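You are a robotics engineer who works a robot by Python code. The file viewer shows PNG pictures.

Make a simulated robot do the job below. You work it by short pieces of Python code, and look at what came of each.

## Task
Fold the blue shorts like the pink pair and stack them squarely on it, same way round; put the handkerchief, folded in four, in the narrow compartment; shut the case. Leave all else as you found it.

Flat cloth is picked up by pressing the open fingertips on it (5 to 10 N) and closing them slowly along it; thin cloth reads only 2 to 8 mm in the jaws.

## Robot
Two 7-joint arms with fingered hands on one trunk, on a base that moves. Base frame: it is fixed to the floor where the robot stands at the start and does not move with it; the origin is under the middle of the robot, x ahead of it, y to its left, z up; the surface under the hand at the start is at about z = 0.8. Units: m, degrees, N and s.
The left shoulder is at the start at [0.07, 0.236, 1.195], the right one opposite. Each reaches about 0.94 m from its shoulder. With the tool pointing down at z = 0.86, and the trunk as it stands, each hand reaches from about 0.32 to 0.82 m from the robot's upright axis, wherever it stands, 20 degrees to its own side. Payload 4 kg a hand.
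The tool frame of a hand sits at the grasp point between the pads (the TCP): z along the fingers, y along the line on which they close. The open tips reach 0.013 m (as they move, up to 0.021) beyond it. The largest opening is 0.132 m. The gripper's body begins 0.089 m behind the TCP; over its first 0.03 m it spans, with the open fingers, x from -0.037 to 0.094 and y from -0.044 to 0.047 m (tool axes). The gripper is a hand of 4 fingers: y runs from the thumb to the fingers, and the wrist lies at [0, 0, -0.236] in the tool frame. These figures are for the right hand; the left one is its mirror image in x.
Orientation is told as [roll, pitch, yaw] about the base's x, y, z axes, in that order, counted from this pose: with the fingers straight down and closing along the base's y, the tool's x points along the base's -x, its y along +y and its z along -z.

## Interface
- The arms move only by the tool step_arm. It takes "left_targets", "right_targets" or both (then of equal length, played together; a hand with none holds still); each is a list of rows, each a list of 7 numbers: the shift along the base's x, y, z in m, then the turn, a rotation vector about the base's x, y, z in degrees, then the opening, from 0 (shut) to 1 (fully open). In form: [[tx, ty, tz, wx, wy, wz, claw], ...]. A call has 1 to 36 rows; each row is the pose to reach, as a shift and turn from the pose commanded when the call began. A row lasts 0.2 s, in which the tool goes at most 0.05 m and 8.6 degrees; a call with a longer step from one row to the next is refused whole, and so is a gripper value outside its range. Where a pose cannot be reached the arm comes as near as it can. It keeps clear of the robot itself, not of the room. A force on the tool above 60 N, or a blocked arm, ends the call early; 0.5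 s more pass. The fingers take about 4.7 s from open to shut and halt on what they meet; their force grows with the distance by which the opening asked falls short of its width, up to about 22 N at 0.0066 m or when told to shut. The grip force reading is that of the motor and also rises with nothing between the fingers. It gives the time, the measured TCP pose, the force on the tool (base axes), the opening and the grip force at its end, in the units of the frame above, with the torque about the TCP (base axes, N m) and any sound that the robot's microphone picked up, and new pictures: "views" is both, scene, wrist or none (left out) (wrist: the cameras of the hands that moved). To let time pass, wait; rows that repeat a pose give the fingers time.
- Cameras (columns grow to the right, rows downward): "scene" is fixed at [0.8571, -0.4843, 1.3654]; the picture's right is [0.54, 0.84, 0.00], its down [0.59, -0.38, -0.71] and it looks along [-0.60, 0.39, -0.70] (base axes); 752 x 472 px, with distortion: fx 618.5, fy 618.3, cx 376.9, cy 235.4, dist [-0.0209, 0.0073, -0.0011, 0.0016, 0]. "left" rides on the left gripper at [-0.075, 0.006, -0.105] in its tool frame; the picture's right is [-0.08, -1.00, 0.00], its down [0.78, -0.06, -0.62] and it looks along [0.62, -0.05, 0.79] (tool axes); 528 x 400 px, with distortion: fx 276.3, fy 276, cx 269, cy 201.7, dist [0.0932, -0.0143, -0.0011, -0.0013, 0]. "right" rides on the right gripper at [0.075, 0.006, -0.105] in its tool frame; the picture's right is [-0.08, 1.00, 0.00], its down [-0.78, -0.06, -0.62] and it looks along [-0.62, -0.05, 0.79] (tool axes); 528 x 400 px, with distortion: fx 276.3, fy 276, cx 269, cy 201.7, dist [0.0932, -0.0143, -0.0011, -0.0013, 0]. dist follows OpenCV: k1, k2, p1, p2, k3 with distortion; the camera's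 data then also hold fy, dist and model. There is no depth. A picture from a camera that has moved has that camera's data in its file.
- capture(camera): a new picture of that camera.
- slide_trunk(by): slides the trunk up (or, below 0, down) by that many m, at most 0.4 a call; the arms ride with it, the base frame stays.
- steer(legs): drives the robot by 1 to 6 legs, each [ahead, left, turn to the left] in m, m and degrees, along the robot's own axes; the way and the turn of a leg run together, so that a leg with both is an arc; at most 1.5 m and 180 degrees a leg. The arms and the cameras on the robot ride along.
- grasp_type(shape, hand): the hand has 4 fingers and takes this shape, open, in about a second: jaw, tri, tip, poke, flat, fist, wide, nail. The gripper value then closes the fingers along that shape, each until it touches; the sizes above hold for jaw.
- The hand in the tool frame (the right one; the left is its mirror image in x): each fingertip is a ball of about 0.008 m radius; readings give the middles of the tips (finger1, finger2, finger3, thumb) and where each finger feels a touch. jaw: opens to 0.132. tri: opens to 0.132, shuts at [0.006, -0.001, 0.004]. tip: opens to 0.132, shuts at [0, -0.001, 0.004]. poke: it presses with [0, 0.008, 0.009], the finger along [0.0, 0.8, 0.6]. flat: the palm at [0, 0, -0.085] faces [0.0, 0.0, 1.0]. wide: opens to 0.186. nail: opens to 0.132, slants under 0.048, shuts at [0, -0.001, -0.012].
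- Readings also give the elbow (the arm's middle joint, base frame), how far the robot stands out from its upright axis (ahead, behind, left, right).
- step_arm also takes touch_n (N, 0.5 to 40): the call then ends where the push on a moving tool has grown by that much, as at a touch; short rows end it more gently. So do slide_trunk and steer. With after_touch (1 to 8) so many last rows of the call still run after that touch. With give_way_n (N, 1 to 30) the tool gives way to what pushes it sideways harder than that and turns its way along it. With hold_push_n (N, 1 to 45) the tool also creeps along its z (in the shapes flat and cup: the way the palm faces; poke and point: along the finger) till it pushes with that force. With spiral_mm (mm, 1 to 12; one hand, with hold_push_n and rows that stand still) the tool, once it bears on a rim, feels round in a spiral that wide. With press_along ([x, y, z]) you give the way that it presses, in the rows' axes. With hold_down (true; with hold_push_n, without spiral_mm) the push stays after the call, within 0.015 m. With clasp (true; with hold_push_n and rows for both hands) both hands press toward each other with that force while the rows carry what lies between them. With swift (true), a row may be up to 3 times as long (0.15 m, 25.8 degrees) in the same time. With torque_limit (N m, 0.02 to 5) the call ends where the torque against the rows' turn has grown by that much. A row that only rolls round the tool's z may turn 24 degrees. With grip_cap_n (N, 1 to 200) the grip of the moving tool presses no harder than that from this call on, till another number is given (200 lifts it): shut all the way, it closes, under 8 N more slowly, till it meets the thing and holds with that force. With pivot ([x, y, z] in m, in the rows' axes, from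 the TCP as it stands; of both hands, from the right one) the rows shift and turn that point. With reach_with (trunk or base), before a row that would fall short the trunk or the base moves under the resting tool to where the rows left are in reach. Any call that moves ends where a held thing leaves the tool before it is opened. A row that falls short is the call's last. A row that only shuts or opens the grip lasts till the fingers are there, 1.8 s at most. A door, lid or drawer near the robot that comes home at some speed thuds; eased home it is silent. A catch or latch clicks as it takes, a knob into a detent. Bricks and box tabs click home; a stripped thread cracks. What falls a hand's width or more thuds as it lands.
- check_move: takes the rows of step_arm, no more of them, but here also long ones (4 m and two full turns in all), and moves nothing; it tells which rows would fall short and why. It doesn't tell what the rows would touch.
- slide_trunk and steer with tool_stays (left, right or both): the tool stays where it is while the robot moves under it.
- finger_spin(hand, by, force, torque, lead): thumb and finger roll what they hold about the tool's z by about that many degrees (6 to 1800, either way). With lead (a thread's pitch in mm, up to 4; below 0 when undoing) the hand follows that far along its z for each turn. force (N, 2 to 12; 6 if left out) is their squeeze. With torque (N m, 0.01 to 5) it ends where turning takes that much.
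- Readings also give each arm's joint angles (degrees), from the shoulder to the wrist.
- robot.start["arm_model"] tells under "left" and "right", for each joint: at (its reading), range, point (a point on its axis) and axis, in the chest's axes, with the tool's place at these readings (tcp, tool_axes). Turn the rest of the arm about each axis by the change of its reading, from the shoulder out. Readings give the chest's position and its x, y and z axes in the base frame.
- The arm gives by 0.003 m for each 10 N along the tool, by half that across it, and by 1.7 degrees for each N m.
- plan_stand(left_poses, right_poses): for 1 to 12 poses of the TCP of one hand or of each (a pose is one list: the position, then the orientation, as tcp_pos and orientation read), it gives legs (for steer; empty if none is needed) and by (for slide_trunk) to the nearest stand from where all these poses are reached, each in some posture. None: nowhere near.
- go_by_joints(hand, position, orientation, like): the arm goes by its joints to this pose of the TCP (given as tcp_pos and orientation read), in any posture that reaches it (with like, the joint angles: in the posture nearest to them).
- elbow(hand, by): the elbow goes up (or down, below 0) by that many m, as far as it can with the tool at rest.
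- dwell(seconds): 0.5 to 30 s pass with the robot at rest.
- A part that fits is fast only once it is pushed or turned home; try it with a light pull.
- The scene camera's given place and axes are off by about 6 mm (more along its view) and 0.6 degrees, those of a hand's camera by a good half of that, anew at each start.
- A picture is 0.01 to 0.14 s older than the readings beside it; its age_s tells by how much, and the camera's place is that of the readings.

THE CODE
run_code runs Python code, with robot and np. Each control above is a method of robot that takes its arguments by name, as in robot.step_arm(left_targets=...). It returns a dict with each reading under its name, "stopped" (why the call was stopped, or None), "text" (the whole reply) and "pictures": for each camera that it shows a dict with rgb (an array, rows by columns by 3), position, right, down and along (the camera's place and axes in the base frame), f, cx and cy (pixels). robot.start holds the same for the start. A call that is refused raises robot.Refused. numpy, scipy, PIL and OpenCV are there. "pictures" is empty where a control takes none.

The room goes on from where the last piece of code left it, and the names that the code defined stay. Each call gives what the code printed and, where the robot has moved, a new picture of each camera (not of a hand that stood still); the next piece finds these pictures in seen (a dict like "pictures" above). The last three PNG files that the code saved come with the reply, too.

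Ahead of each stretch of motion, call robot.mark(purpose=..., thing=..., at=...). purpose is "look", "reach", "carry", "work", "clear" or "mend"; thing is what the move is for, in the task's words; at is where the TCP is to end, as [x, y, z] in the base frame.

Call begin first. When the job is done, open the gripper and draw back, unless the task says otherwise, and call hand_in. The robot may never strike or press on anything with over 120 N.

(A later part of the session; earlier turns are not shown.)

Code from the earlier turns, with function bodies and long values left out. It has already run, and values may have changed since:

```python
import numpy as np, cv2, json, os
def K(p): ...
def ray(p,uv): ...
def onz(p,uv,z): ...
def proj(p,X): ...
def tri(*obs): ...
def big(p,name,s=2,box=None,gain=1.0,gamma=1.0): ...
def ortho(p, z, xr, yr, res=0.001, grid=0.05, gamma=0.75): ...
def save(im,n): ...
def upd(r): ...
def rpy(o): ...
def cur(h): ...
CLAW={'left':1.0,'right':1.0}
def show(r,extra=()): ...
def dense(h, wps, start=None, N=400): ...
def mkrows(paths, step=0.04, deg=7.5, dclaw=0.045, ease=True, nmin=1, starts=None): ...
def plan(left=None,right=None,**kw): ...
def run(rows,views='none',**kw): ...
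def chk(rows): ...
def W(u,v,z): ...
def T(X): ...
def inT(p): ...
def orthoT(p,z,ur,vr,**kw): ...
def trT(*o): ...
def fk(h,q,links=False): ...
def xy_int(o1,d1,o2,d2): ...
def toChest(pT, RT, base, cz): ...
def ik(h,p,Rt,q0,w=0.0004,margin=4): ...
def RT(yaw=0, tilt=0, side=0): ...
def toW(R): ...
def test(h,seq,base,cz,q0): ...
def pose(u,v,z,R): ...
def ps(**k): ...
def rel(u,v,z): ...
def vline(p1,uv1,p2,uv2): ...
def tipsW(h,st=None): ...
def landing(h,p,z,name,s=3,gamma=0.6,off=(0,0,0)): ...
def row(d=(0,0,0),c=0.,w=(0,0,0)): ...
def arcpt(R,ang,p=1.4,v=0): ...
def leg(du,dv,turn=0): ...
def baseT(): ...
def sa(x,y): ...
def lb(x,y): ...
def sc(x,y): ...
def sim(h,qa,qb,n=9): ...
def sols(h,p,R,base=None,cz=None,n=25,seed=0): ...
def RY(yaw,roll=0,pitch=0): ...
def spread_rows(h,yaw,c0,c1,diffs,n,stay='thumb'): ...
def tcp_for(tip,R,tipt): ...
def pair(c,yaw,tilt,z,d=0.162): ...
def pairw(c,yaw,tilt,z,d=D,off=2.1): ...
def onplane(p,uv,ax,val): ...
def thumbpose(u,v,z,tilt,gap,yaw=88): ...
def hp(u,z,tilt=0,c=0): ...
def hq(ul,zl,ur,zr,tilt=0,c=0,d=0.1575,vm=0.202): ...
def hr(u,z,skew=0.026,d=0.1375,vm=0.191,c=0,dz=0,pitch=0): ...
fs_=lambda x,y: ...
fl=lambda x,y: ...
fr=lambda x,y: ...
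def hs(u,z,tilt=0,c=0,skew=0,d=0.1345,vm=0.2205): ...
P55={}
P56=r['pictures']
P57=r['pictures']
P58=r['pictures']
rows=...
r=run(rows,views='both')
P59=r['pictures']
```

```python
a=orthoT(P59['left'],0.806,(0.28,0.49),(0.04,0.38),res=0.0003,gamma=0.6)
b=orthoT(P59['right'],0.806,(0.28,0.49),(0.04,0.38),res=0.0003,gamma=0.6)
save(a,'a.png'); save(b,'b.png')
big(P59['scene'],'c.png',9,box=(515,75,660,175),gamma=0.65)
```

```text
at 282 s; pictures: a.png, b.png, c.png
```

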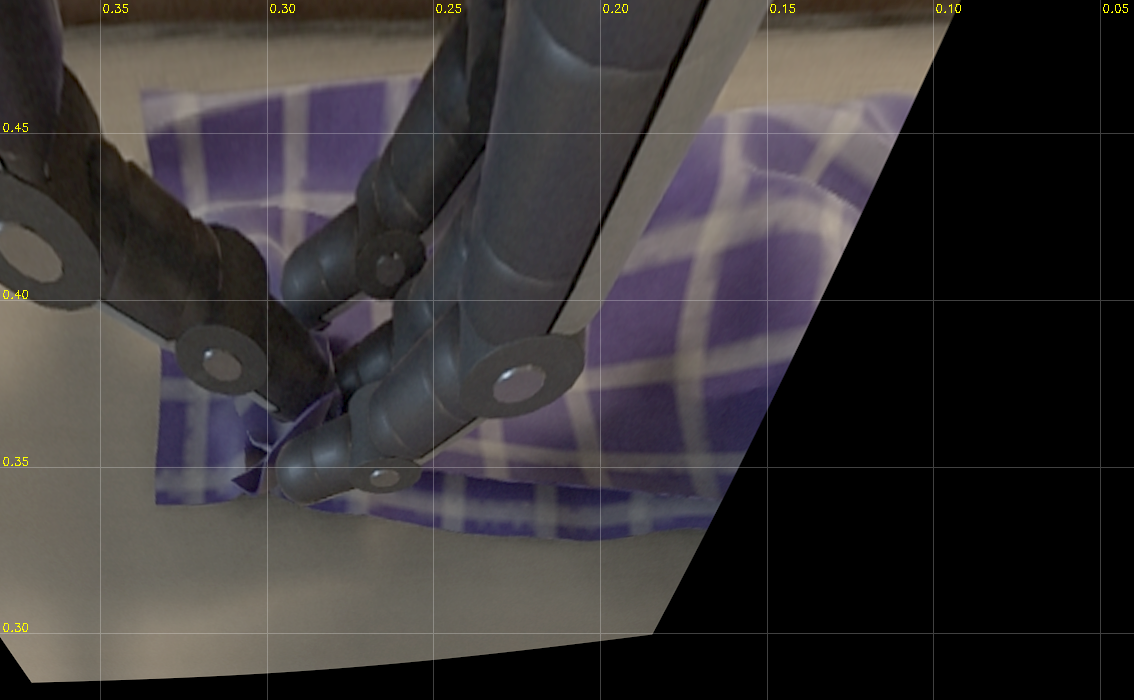

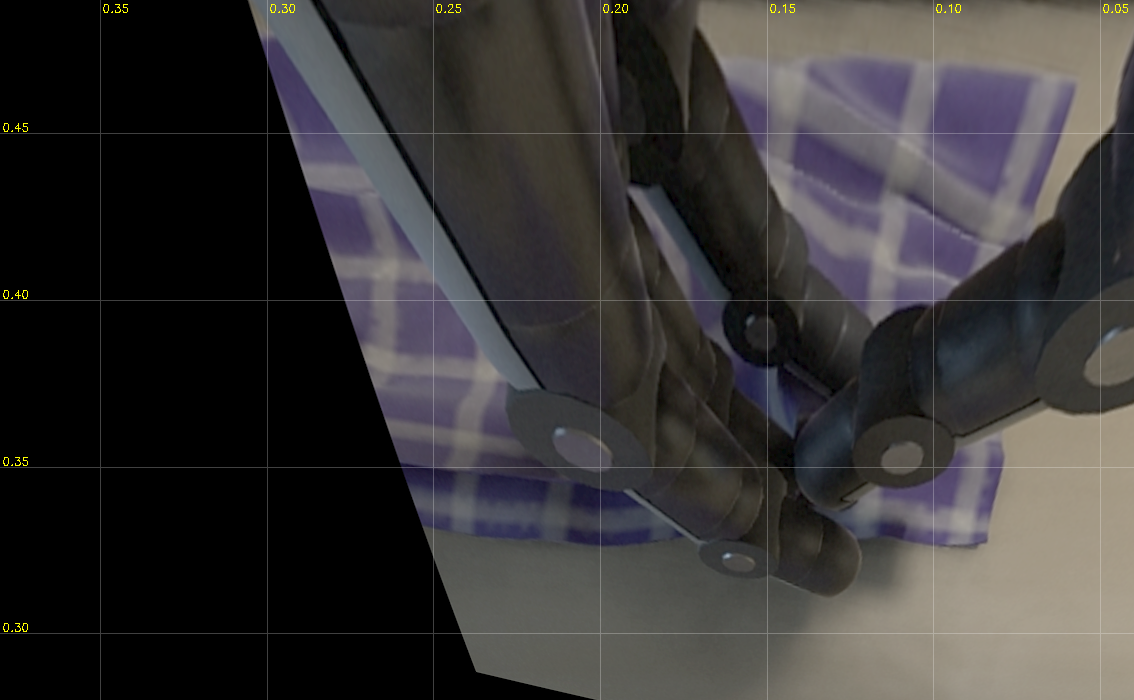

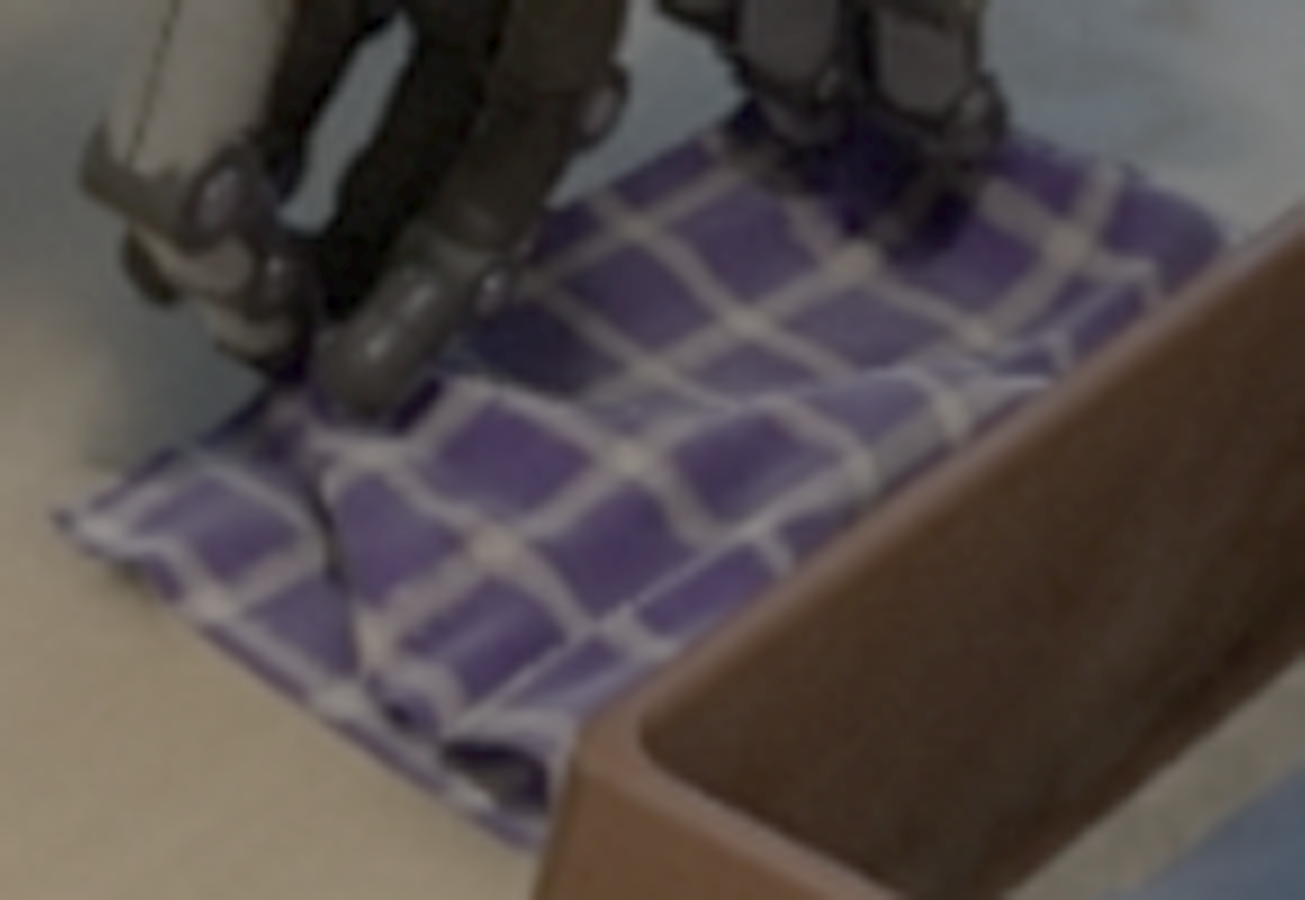

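```python
robot.mark(purpose='work',thing='handkerchief',at=list(W(0.356,0.308,0.817)))
rows=plan(left=[(W(0.356,0.289,0.820),None,0)],step=0.01); r=run(rows)
cl=[0,0,0.1,0.14,0.18,0.22,0.26,0.30,0.30]
dv=[0,0,0.002,0.006,0.010,0.013,0.016,0.019,0.019]
r=robot.step_arm(left_targets=[row((0,d,-0.002),c) for d,c in zip(dv,cl)],hold_push_n=3,views='wrist'); upd(r); CLAW['left']=0.30; show(r)
big(r['pictures']['left'],'c.png',2,gamma=0.7)
robot.mark(purpose='clear',thing='handkerchief',at=list(W(0.33,0.37,0.93)))
p=T(cur('left')[0])
rows=plan(left=[(W(p[0],p[1],0.845),None,0.30),(W(0.34,0.335,0.89),None,0.30),(W(0.315,0.385,0.93),None,0.30)],step=0.03)
print(robot.check_move(**rows)['text'][:60])
r=run(rows,views='both'); show(r); P60=r['pictures']
big(P60['scene'],'a.png',9,box=(515,75,660,175),gamma=0.65); big(P60['left'],'b.png',2,gamma=0.7)
```

```text
t 285.5 stopped: None
left tcp_pos=[0.2972, 0.3654, 0.8177] orientation=[1.3, 0.1, -170.1] force=[0.2, -0.2, -0.1] finger_gap=0.0423 grasp_force=0.0 joint angles=[100.0, 16.9, -119.4, 80.7, -64.0, 14.1, 52.1] elbow=[0.0499, 0.483, 1.2401]
right tcp_pos=[0.3079, 0.1878, 0.8309] orientation=[1.2, 0.0, 4.0] force=[-0.6, 0.6, 0.7] finger_gap=0.0 grasp_force=16.1 joint angles=[102.4, 15.7, -117.2, 93.7, -64.2, 10.0, 96.0] elbow=[0.283, -0.0839, 1.255]
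base [-0.21, 0.0403, 22.3] chest [-0.2043, 0.0436, 1.1956]
left joints allow a turn about the tool's z of [240.0, -130.0]
every row is in reach
left fingertips at the last pose, as n
t 288.2 stopped: None
left tcp_pos=[0.2446, 0.4338, 0.9301] orientation=[1.2, -0.1, -170.2] force=[0.5, -0.1, -0.1] finger_gap=0.0396 grasp_force=0.1 joint angles=[113.4, 31.0, -117.4, 93.7, -72.8, 19.5, 48.3] elbow=[-0.0231, 0.5411, 1.3069]
right tcp_pos=[0.3078, 0.1881, 0.8309] orientation=[1.2, 0.0, 4.0] force=[-0.3, 0.6, 0.4] finger_gap=0.0 grasp_force=16.4 joint angles=[102.3, 15.7, -117.2, 93.6, -64.2, 10.0, 95.9] elbow=[0.2829, -0.083, 1.256]
base [-0.21, 0.0403, 22.3] chest [-0.2047, 0.0435, 1.1963]
left joints allow a turn about the tool's z of [230.0, -120.0]
at 288 s; pictures: scene, left, c.png, a.png, b.png
```

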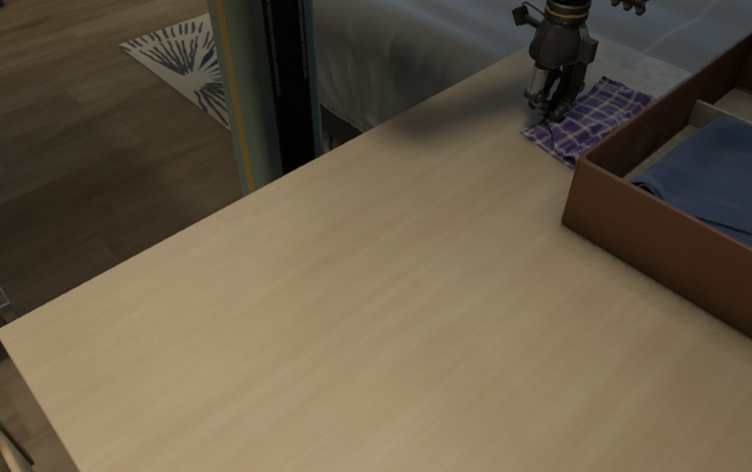

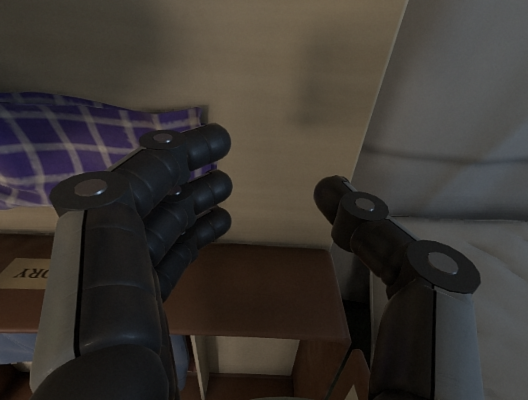

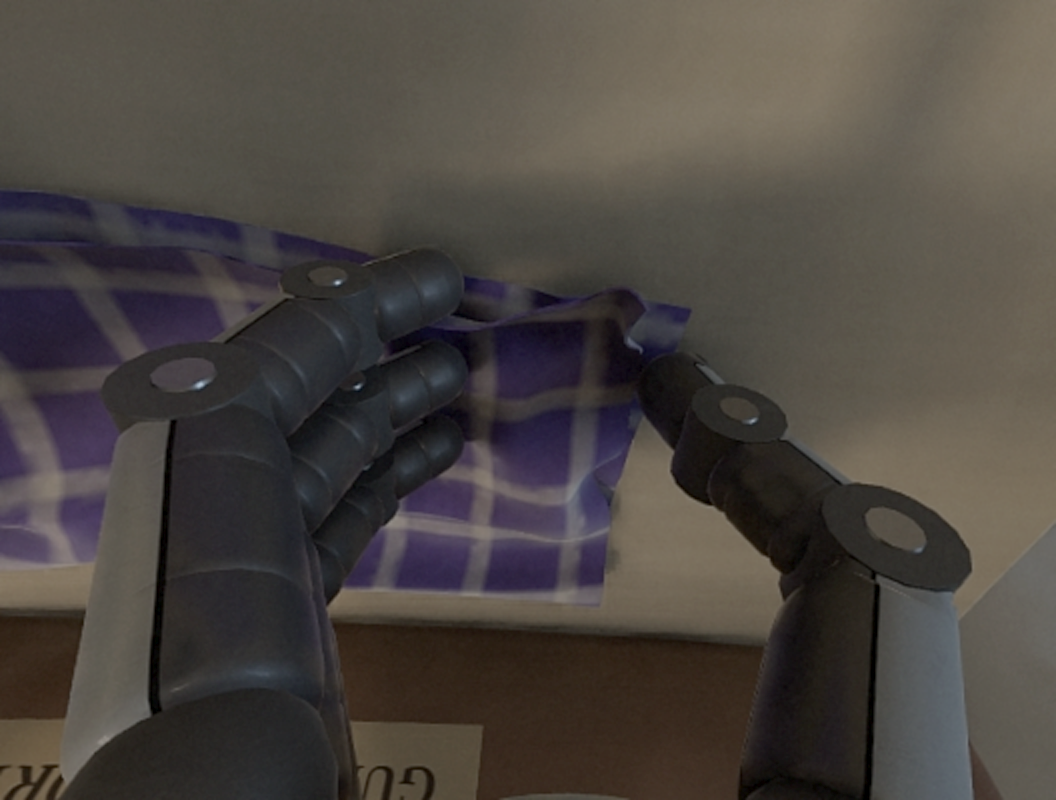

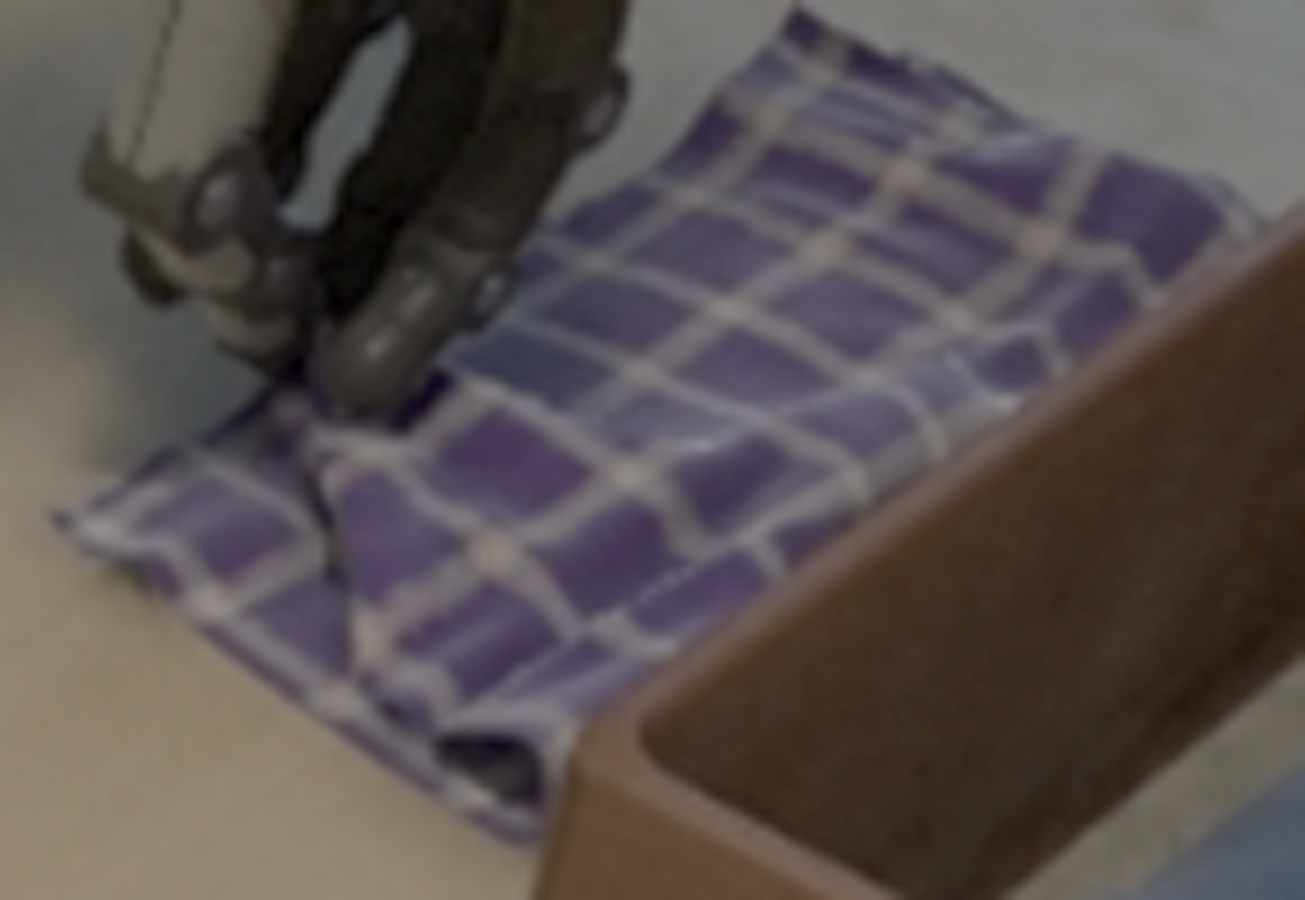

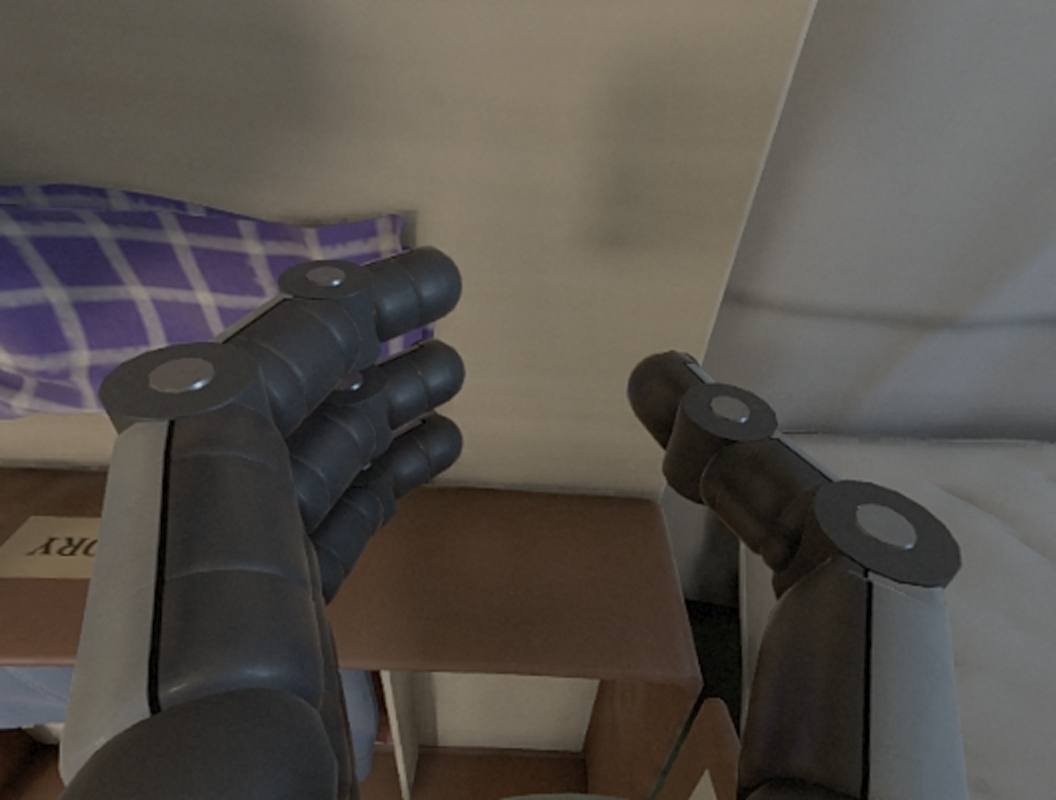

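```python
Rr=toW(RY(-6,-40,0))
zt=np.diag([-1,1,-1])@np.array([0,0,1.]); print('tool z in table',T(Rr.apply(zt)))
robot.mark(purpose='mend',thing='handkerchief',at=list(W(0.342,0.135,0.862)))
rows=plan(right=[(W(0.340,0.134,0.853),toW(RY(-6,-12,0)),0),(W(0.343,0.136,0.864),Rr,0)],step=0.012,deg=7)
t=robot.check_move(**rows)['text']; print(len(rows['right_targets']),t[:400])
if t.startswith('every'):
    r=run(rows,views='both'); show(r); P61=r['pictures']
    big(P61['scene'],'a.png',9,box=(505,60,650,175),gamma=0.65); big(P61['right'],'b.png',2,gamma=0.7)
```

```text
tool z in table [-0.0671896  -0.63926635 -0.76604444]
8 right hand would fall short: row 7, 8 (row 7: joint 2, 5 at its end (1 is at the shoulder); short by 0.002 m and 7.0 degrees; no clear posture reaches the last pose from here; it does with the base 0.071 m ahead and 0.071 to the left; it does with the tool turned by [15.0, 1.0, 0.0] degrees about the base axes; with reach_with the robot looks for a place from which the rows are in reach)
right fin
at 288 s; pictures: scene
```

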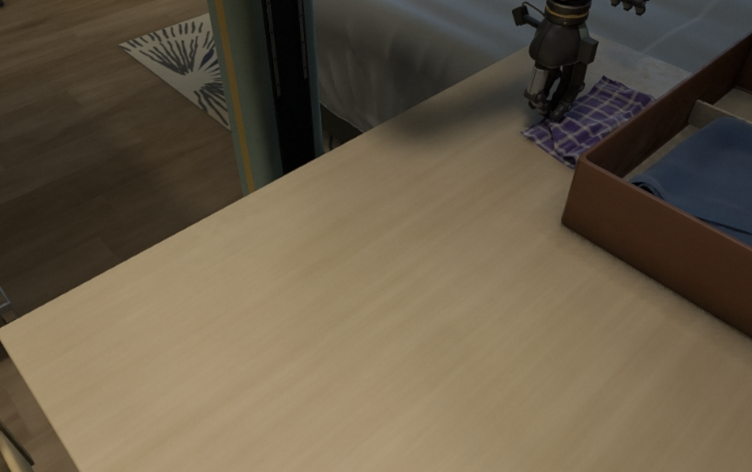

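```python
Rr=toW(RY(-6,-28,0))
rows=plan(right=[(W(0.340,0.134,0.855),toW(RY(-6,-10,0)),0),(W(0.344,0.135,0.868),Rr,0)],step=0.012,deg=7)
t=robot.check_move(**rows)['text']; print(len(rows['right_targets']),t[:400])
if t.startswith('every'):
    r=run(rows,views='both'); show(r); P61=r['pictures']
    big(P61['scene'],'a.png',9,box=(505,60,650,175),gamma=0.65); big(P61['right'],'b.png',2,gamma=0.7)
```

```text
6 every row is in reach
right fingertips at the last pose, as now bent (base frame): [[0.293, 0.188, 0.867], [0.315, 0.2, 0.855], [0.339, 0.19, 0.867], [0.316, 0.189, 0.867]]
t 290.3 stopped: None
left tcp_pos=[0.2438, 0.4343, 0.9306] orientation=[1.3, 0.0, -170.2] force=[0.0, -0.2, -0.3] finger_gap=0.0396 grasp_force=0.0 joint angles=[113.5, 31.1, -117.4, 93.8, -72.9, 19.6, 48.4] elbow=[-0.0231, 0.5411, 1.3069]
right tcp_pos=[0.3155, 0.192, 0.867] orientation=[-27.7, -0.1, 3.9] force=[-1.0, 0.4, 0.8] finger_gap=0.0 grasp_force=16.1 joint angles=[107.0, -18.1, -138.5, 62.5, -80.6, 40.0, 85.0] elbow=[0.189, 0.0891, 1.268]
base [-0.21, 0.0403, 22.3] chest [-0.205, 0.0448, 1.1956]
right joints allow a turn about the tool's z of [90.0, -260.0]
at 290 s; pictures: scene, right, a.png, b.png
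```

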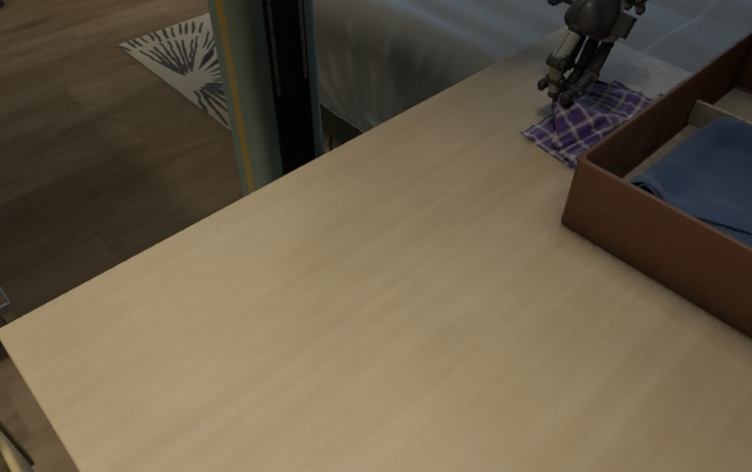

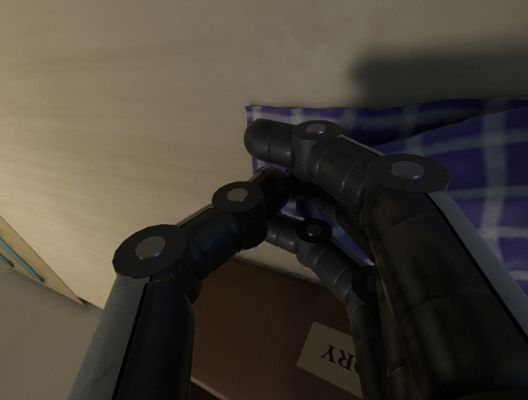

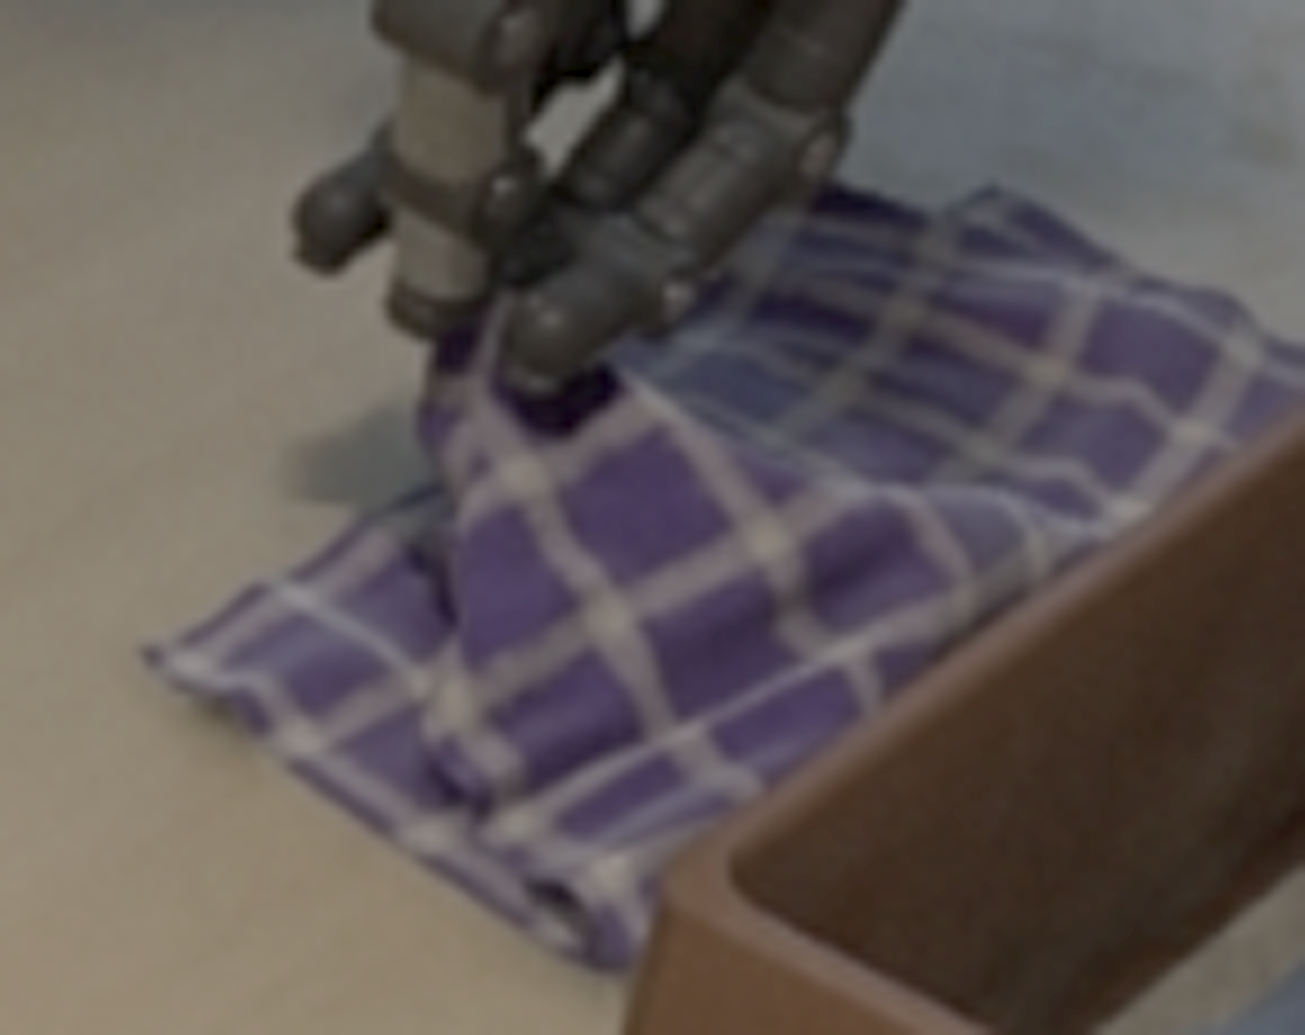

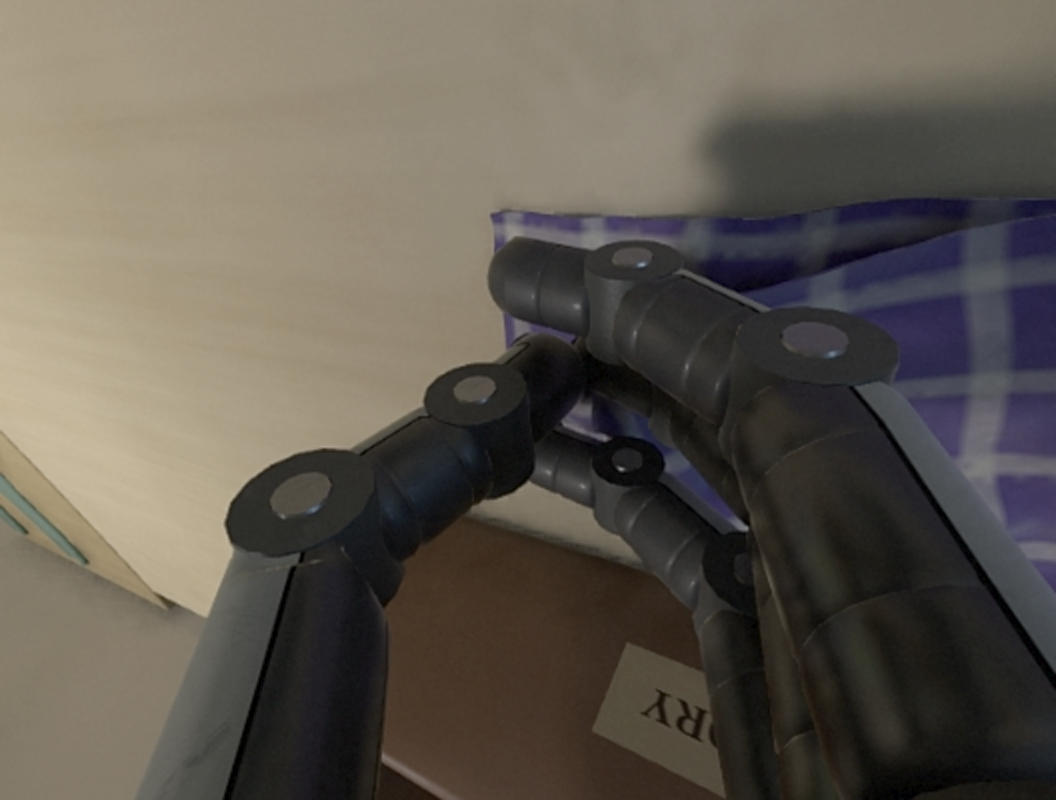

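```python
P61.update(robot.capture(camera='left')['pictures'])
big(P61['left'],'a.png',2,gamma=0.65)
big(P61['right'],'b.png',6,box=(230,90,380,280),gamma=0.45)
```

```text
at 290 s; pictures: a.png, b.png
```

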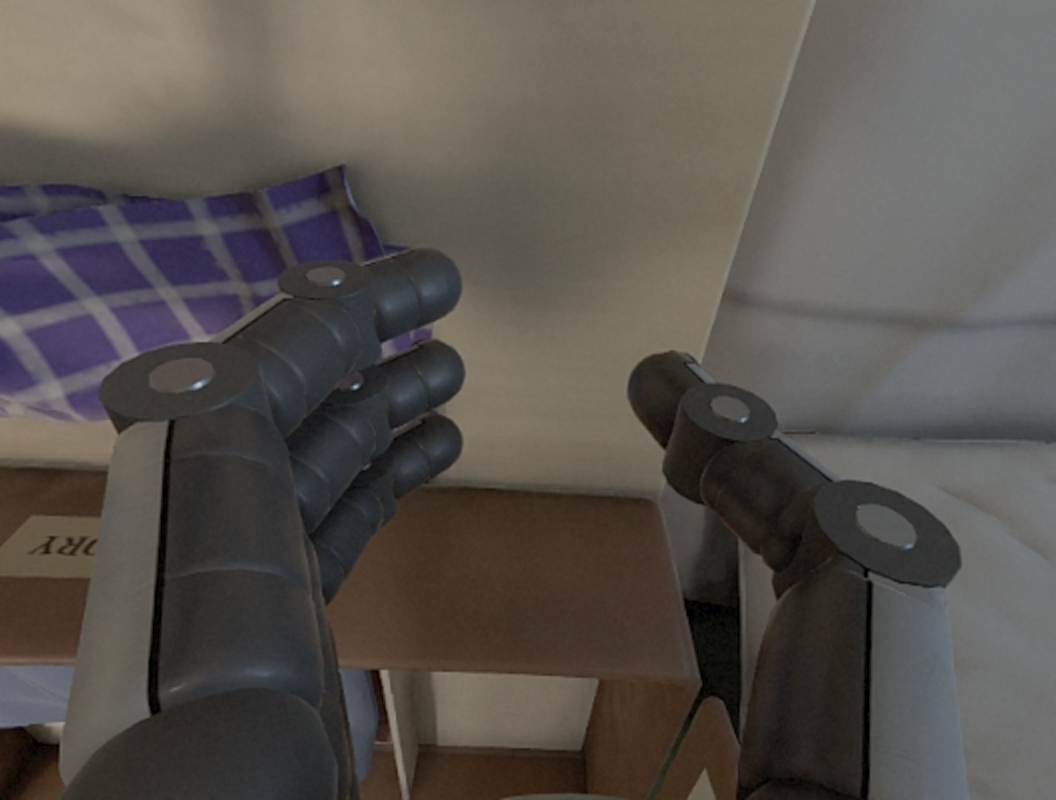

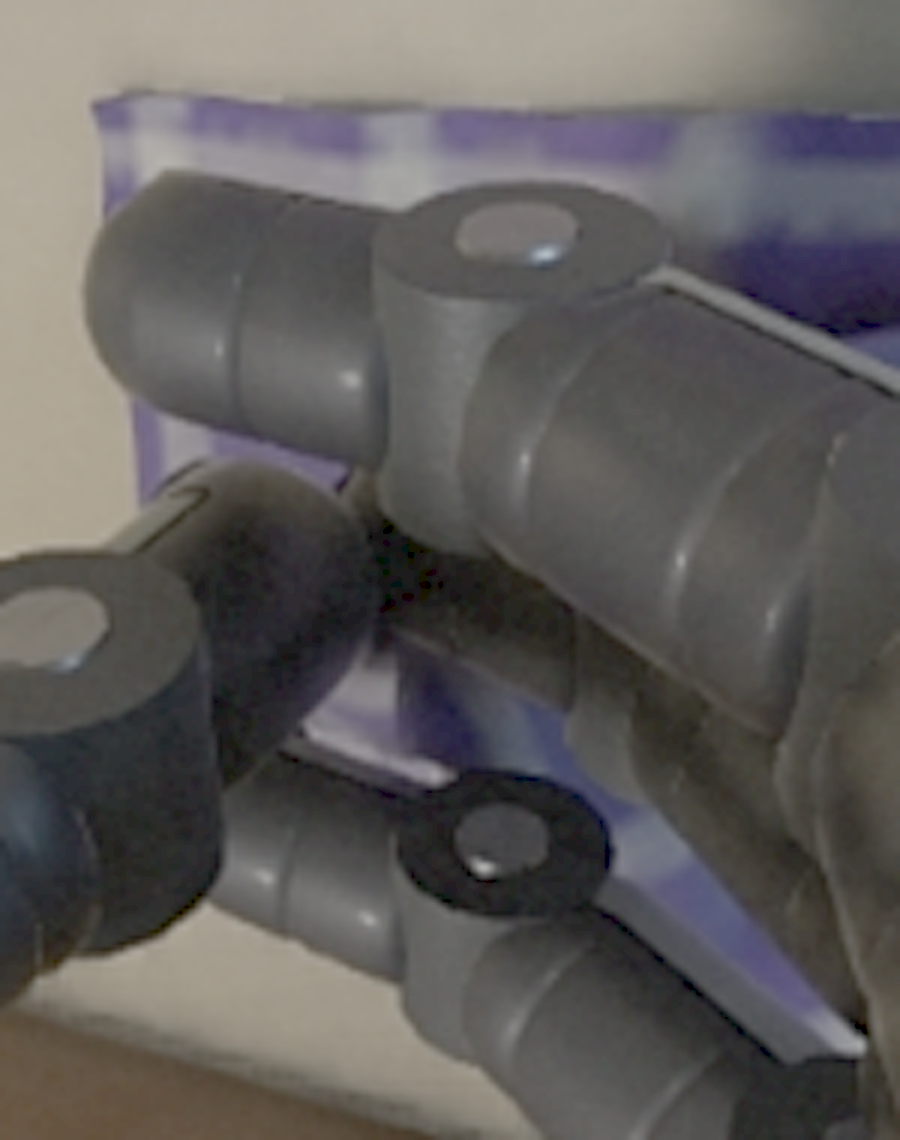

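```python
robot.mark(purpose='mend',thing='handkerchief',at=list(W(0.352,0.168,0.833)))
Rr2=toW(RY(-6,-20,0))
rows=plan(right=[(W(0.334,0.122,0.858),toW(RY(-6,-26,0)),0),(W(0.334,0.122,0.840),toW(RY(-6,-24,0)),0),(W(0.342,0.145,0.834),Rr2,0),(W(0.352,0.168,0.833),Rr2,0)],step=0.01,deg=7)
t=robot.check_move(**rows)['text']; print(len(rows['right_targets']),t[:400])
if t.startswith('every'):
    r=run(rows,views='both'); show(r); P62=r['pictures']
    P62.update(robot.capture(camera='left')['pictures'])
    big(P62['scene'],'a.png',9,box=(505,60,650,175),gamma=0.65); big(P62['right'],'b.png',2,gamma=0.7); big(P62['left'],'c.png',2,gamma=0.7)
```

```text
10 every row is in reach
right fingertips at the last pose, as now bent (base frame): [[0.295, 0.222, 0.832], [0.317, 0.236, 0.823], [0.341, 0.225, 0.833], [0.318, 0.224, 0.833]]
t 292.8 stopped: None
left tcp_pos=[0.244, 0.434, 0.9308] orientation=[1.3, 0.0, -170.2] force=[0.0, -0.2, 0.0] finger_gap=0.0396 grasp_force=0.0 joint angles=[113.5, 31.1, -117.4, 93.8, -72.9, 19.6, 48.4] elbow=[-0.0231, 0.5399, 1.307]
right tcp_pos=[0.3172, 0.2274, 0.8338] orientation=[-20.3, 0.1, 4.5] force=[-0.9, 0.3, 0.8] finger_gap=0.0 grasp_force=15.8 joint angles=[103.1, -16.6, -135.4, 59.7, -74.9, 35.5, 87.4] elbow=[0.1979, 0.0839, 1.248]
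base [-0.21, 0.0403, 22.3] chest [-0.2049, 0.0446, 1.1956]
right joints allow a turn about the tool's z of [90.0, -270.0]
at 293 s; pictures: scene, right, a.png, b.png, c.png
```

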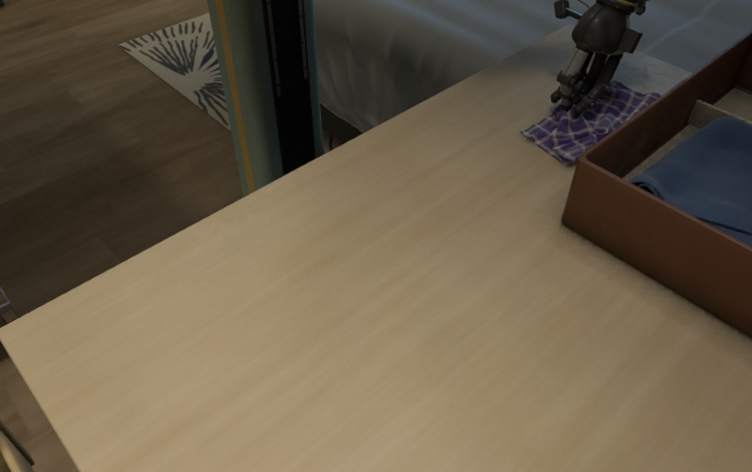

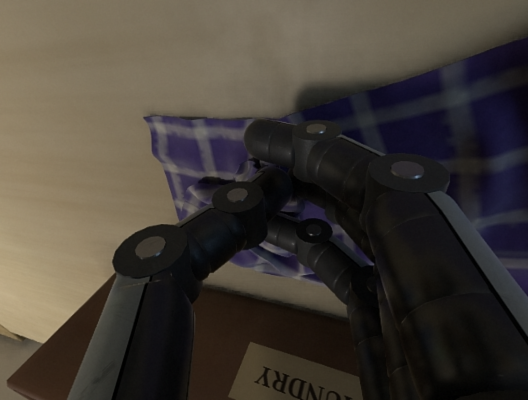

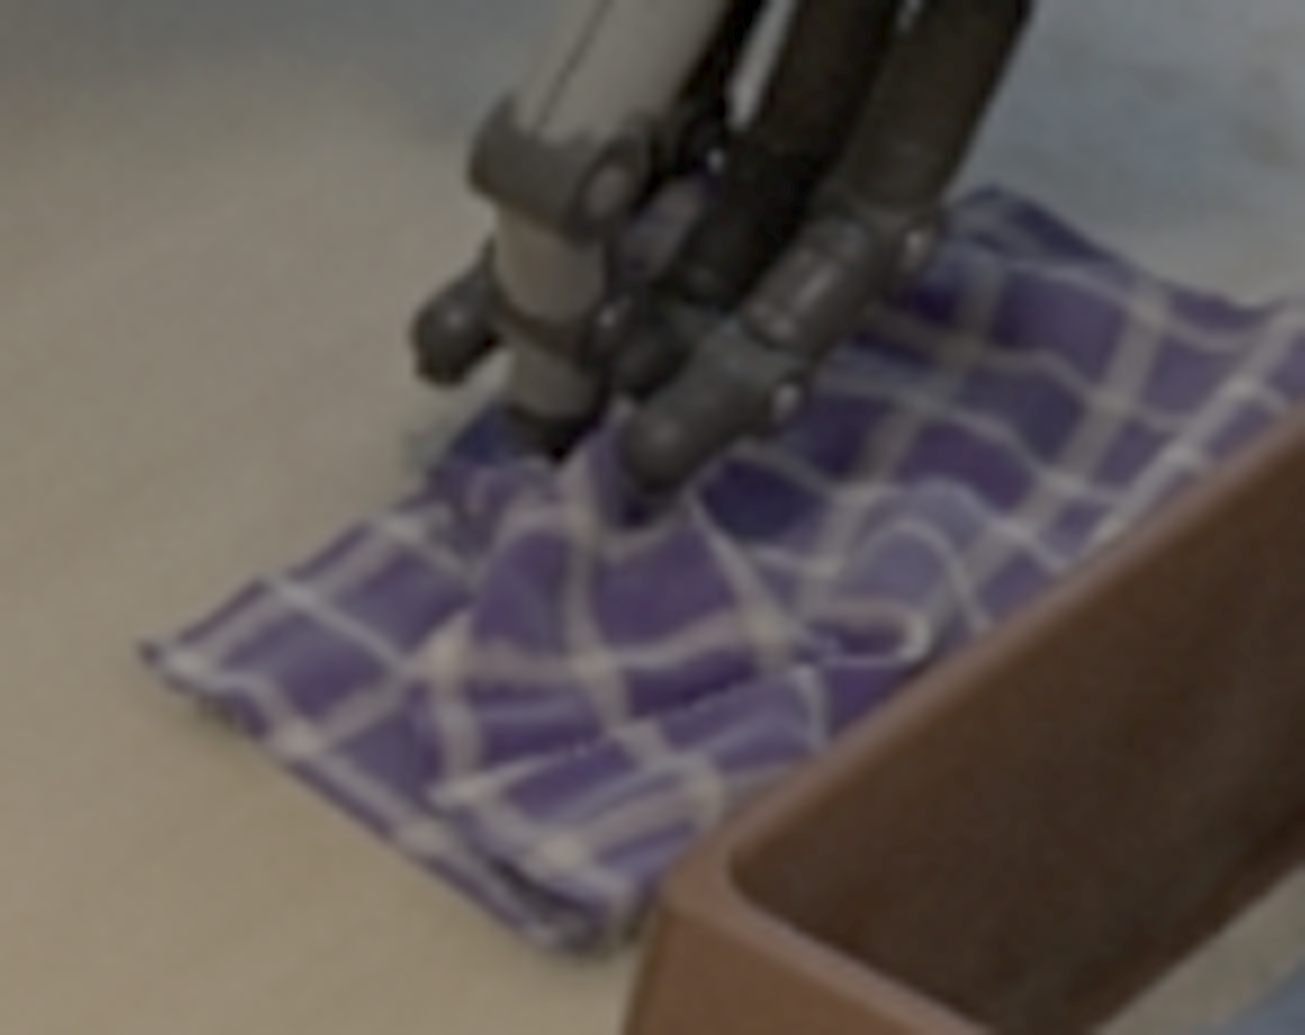

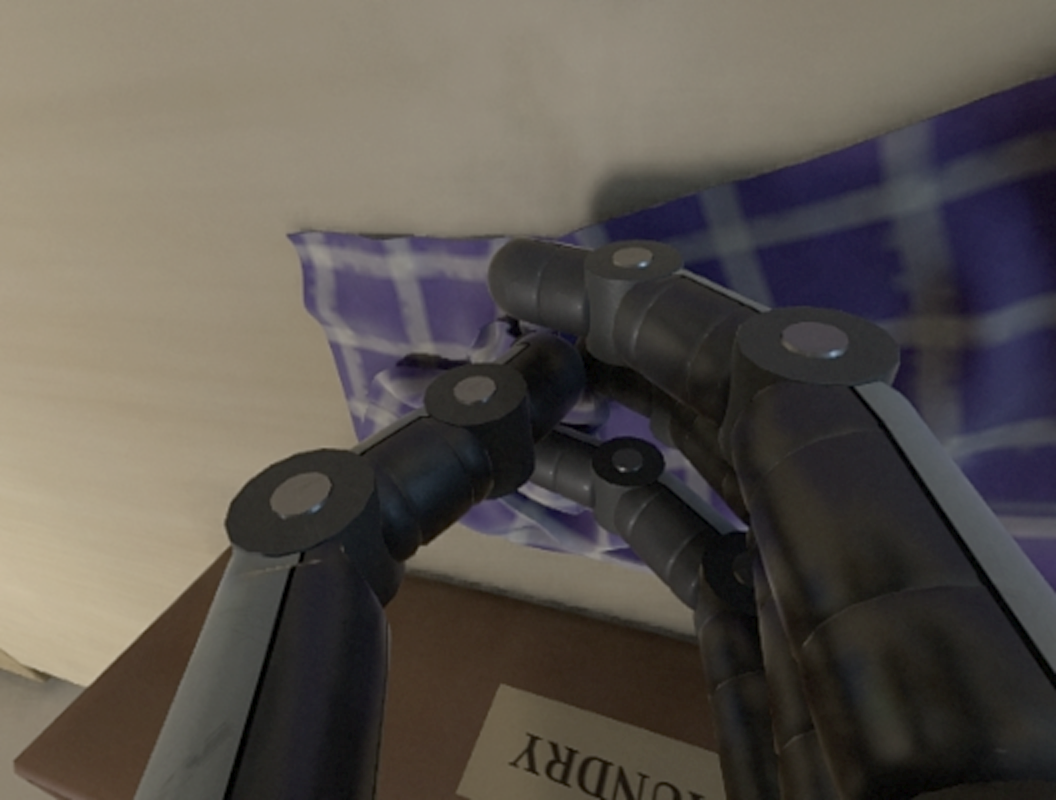

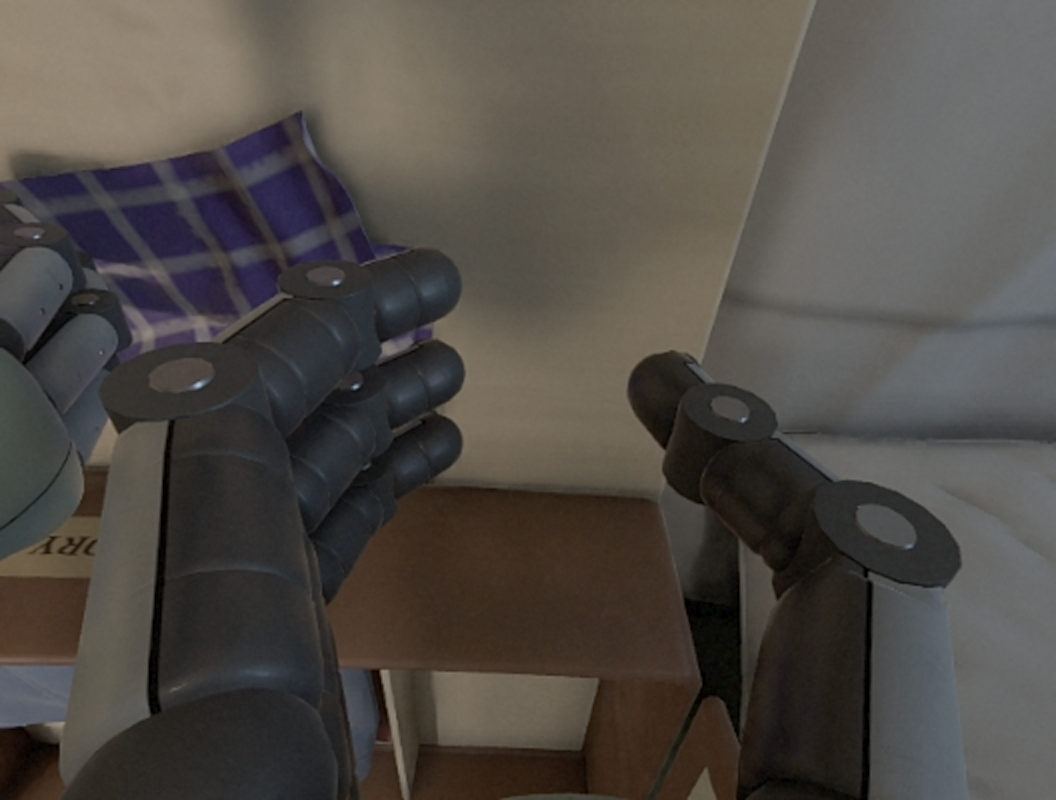

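```python
big(P62['right'],'a.png',6,box=(130,90,330,290),gamma=0.5)
save(orthoT(P62['left'],0.808,(0.26,0.49),(0.10,0.40),res=0.0003,gamma=0.6),'b.png')
save(orthoT(P62['scene'],0.810,(0.26,0.49),(0.04,0.40),res=0.0003,gamma=0.6),'c.png')
```

```text
at 293 s; pictures: a.png, b.png, c.png
```

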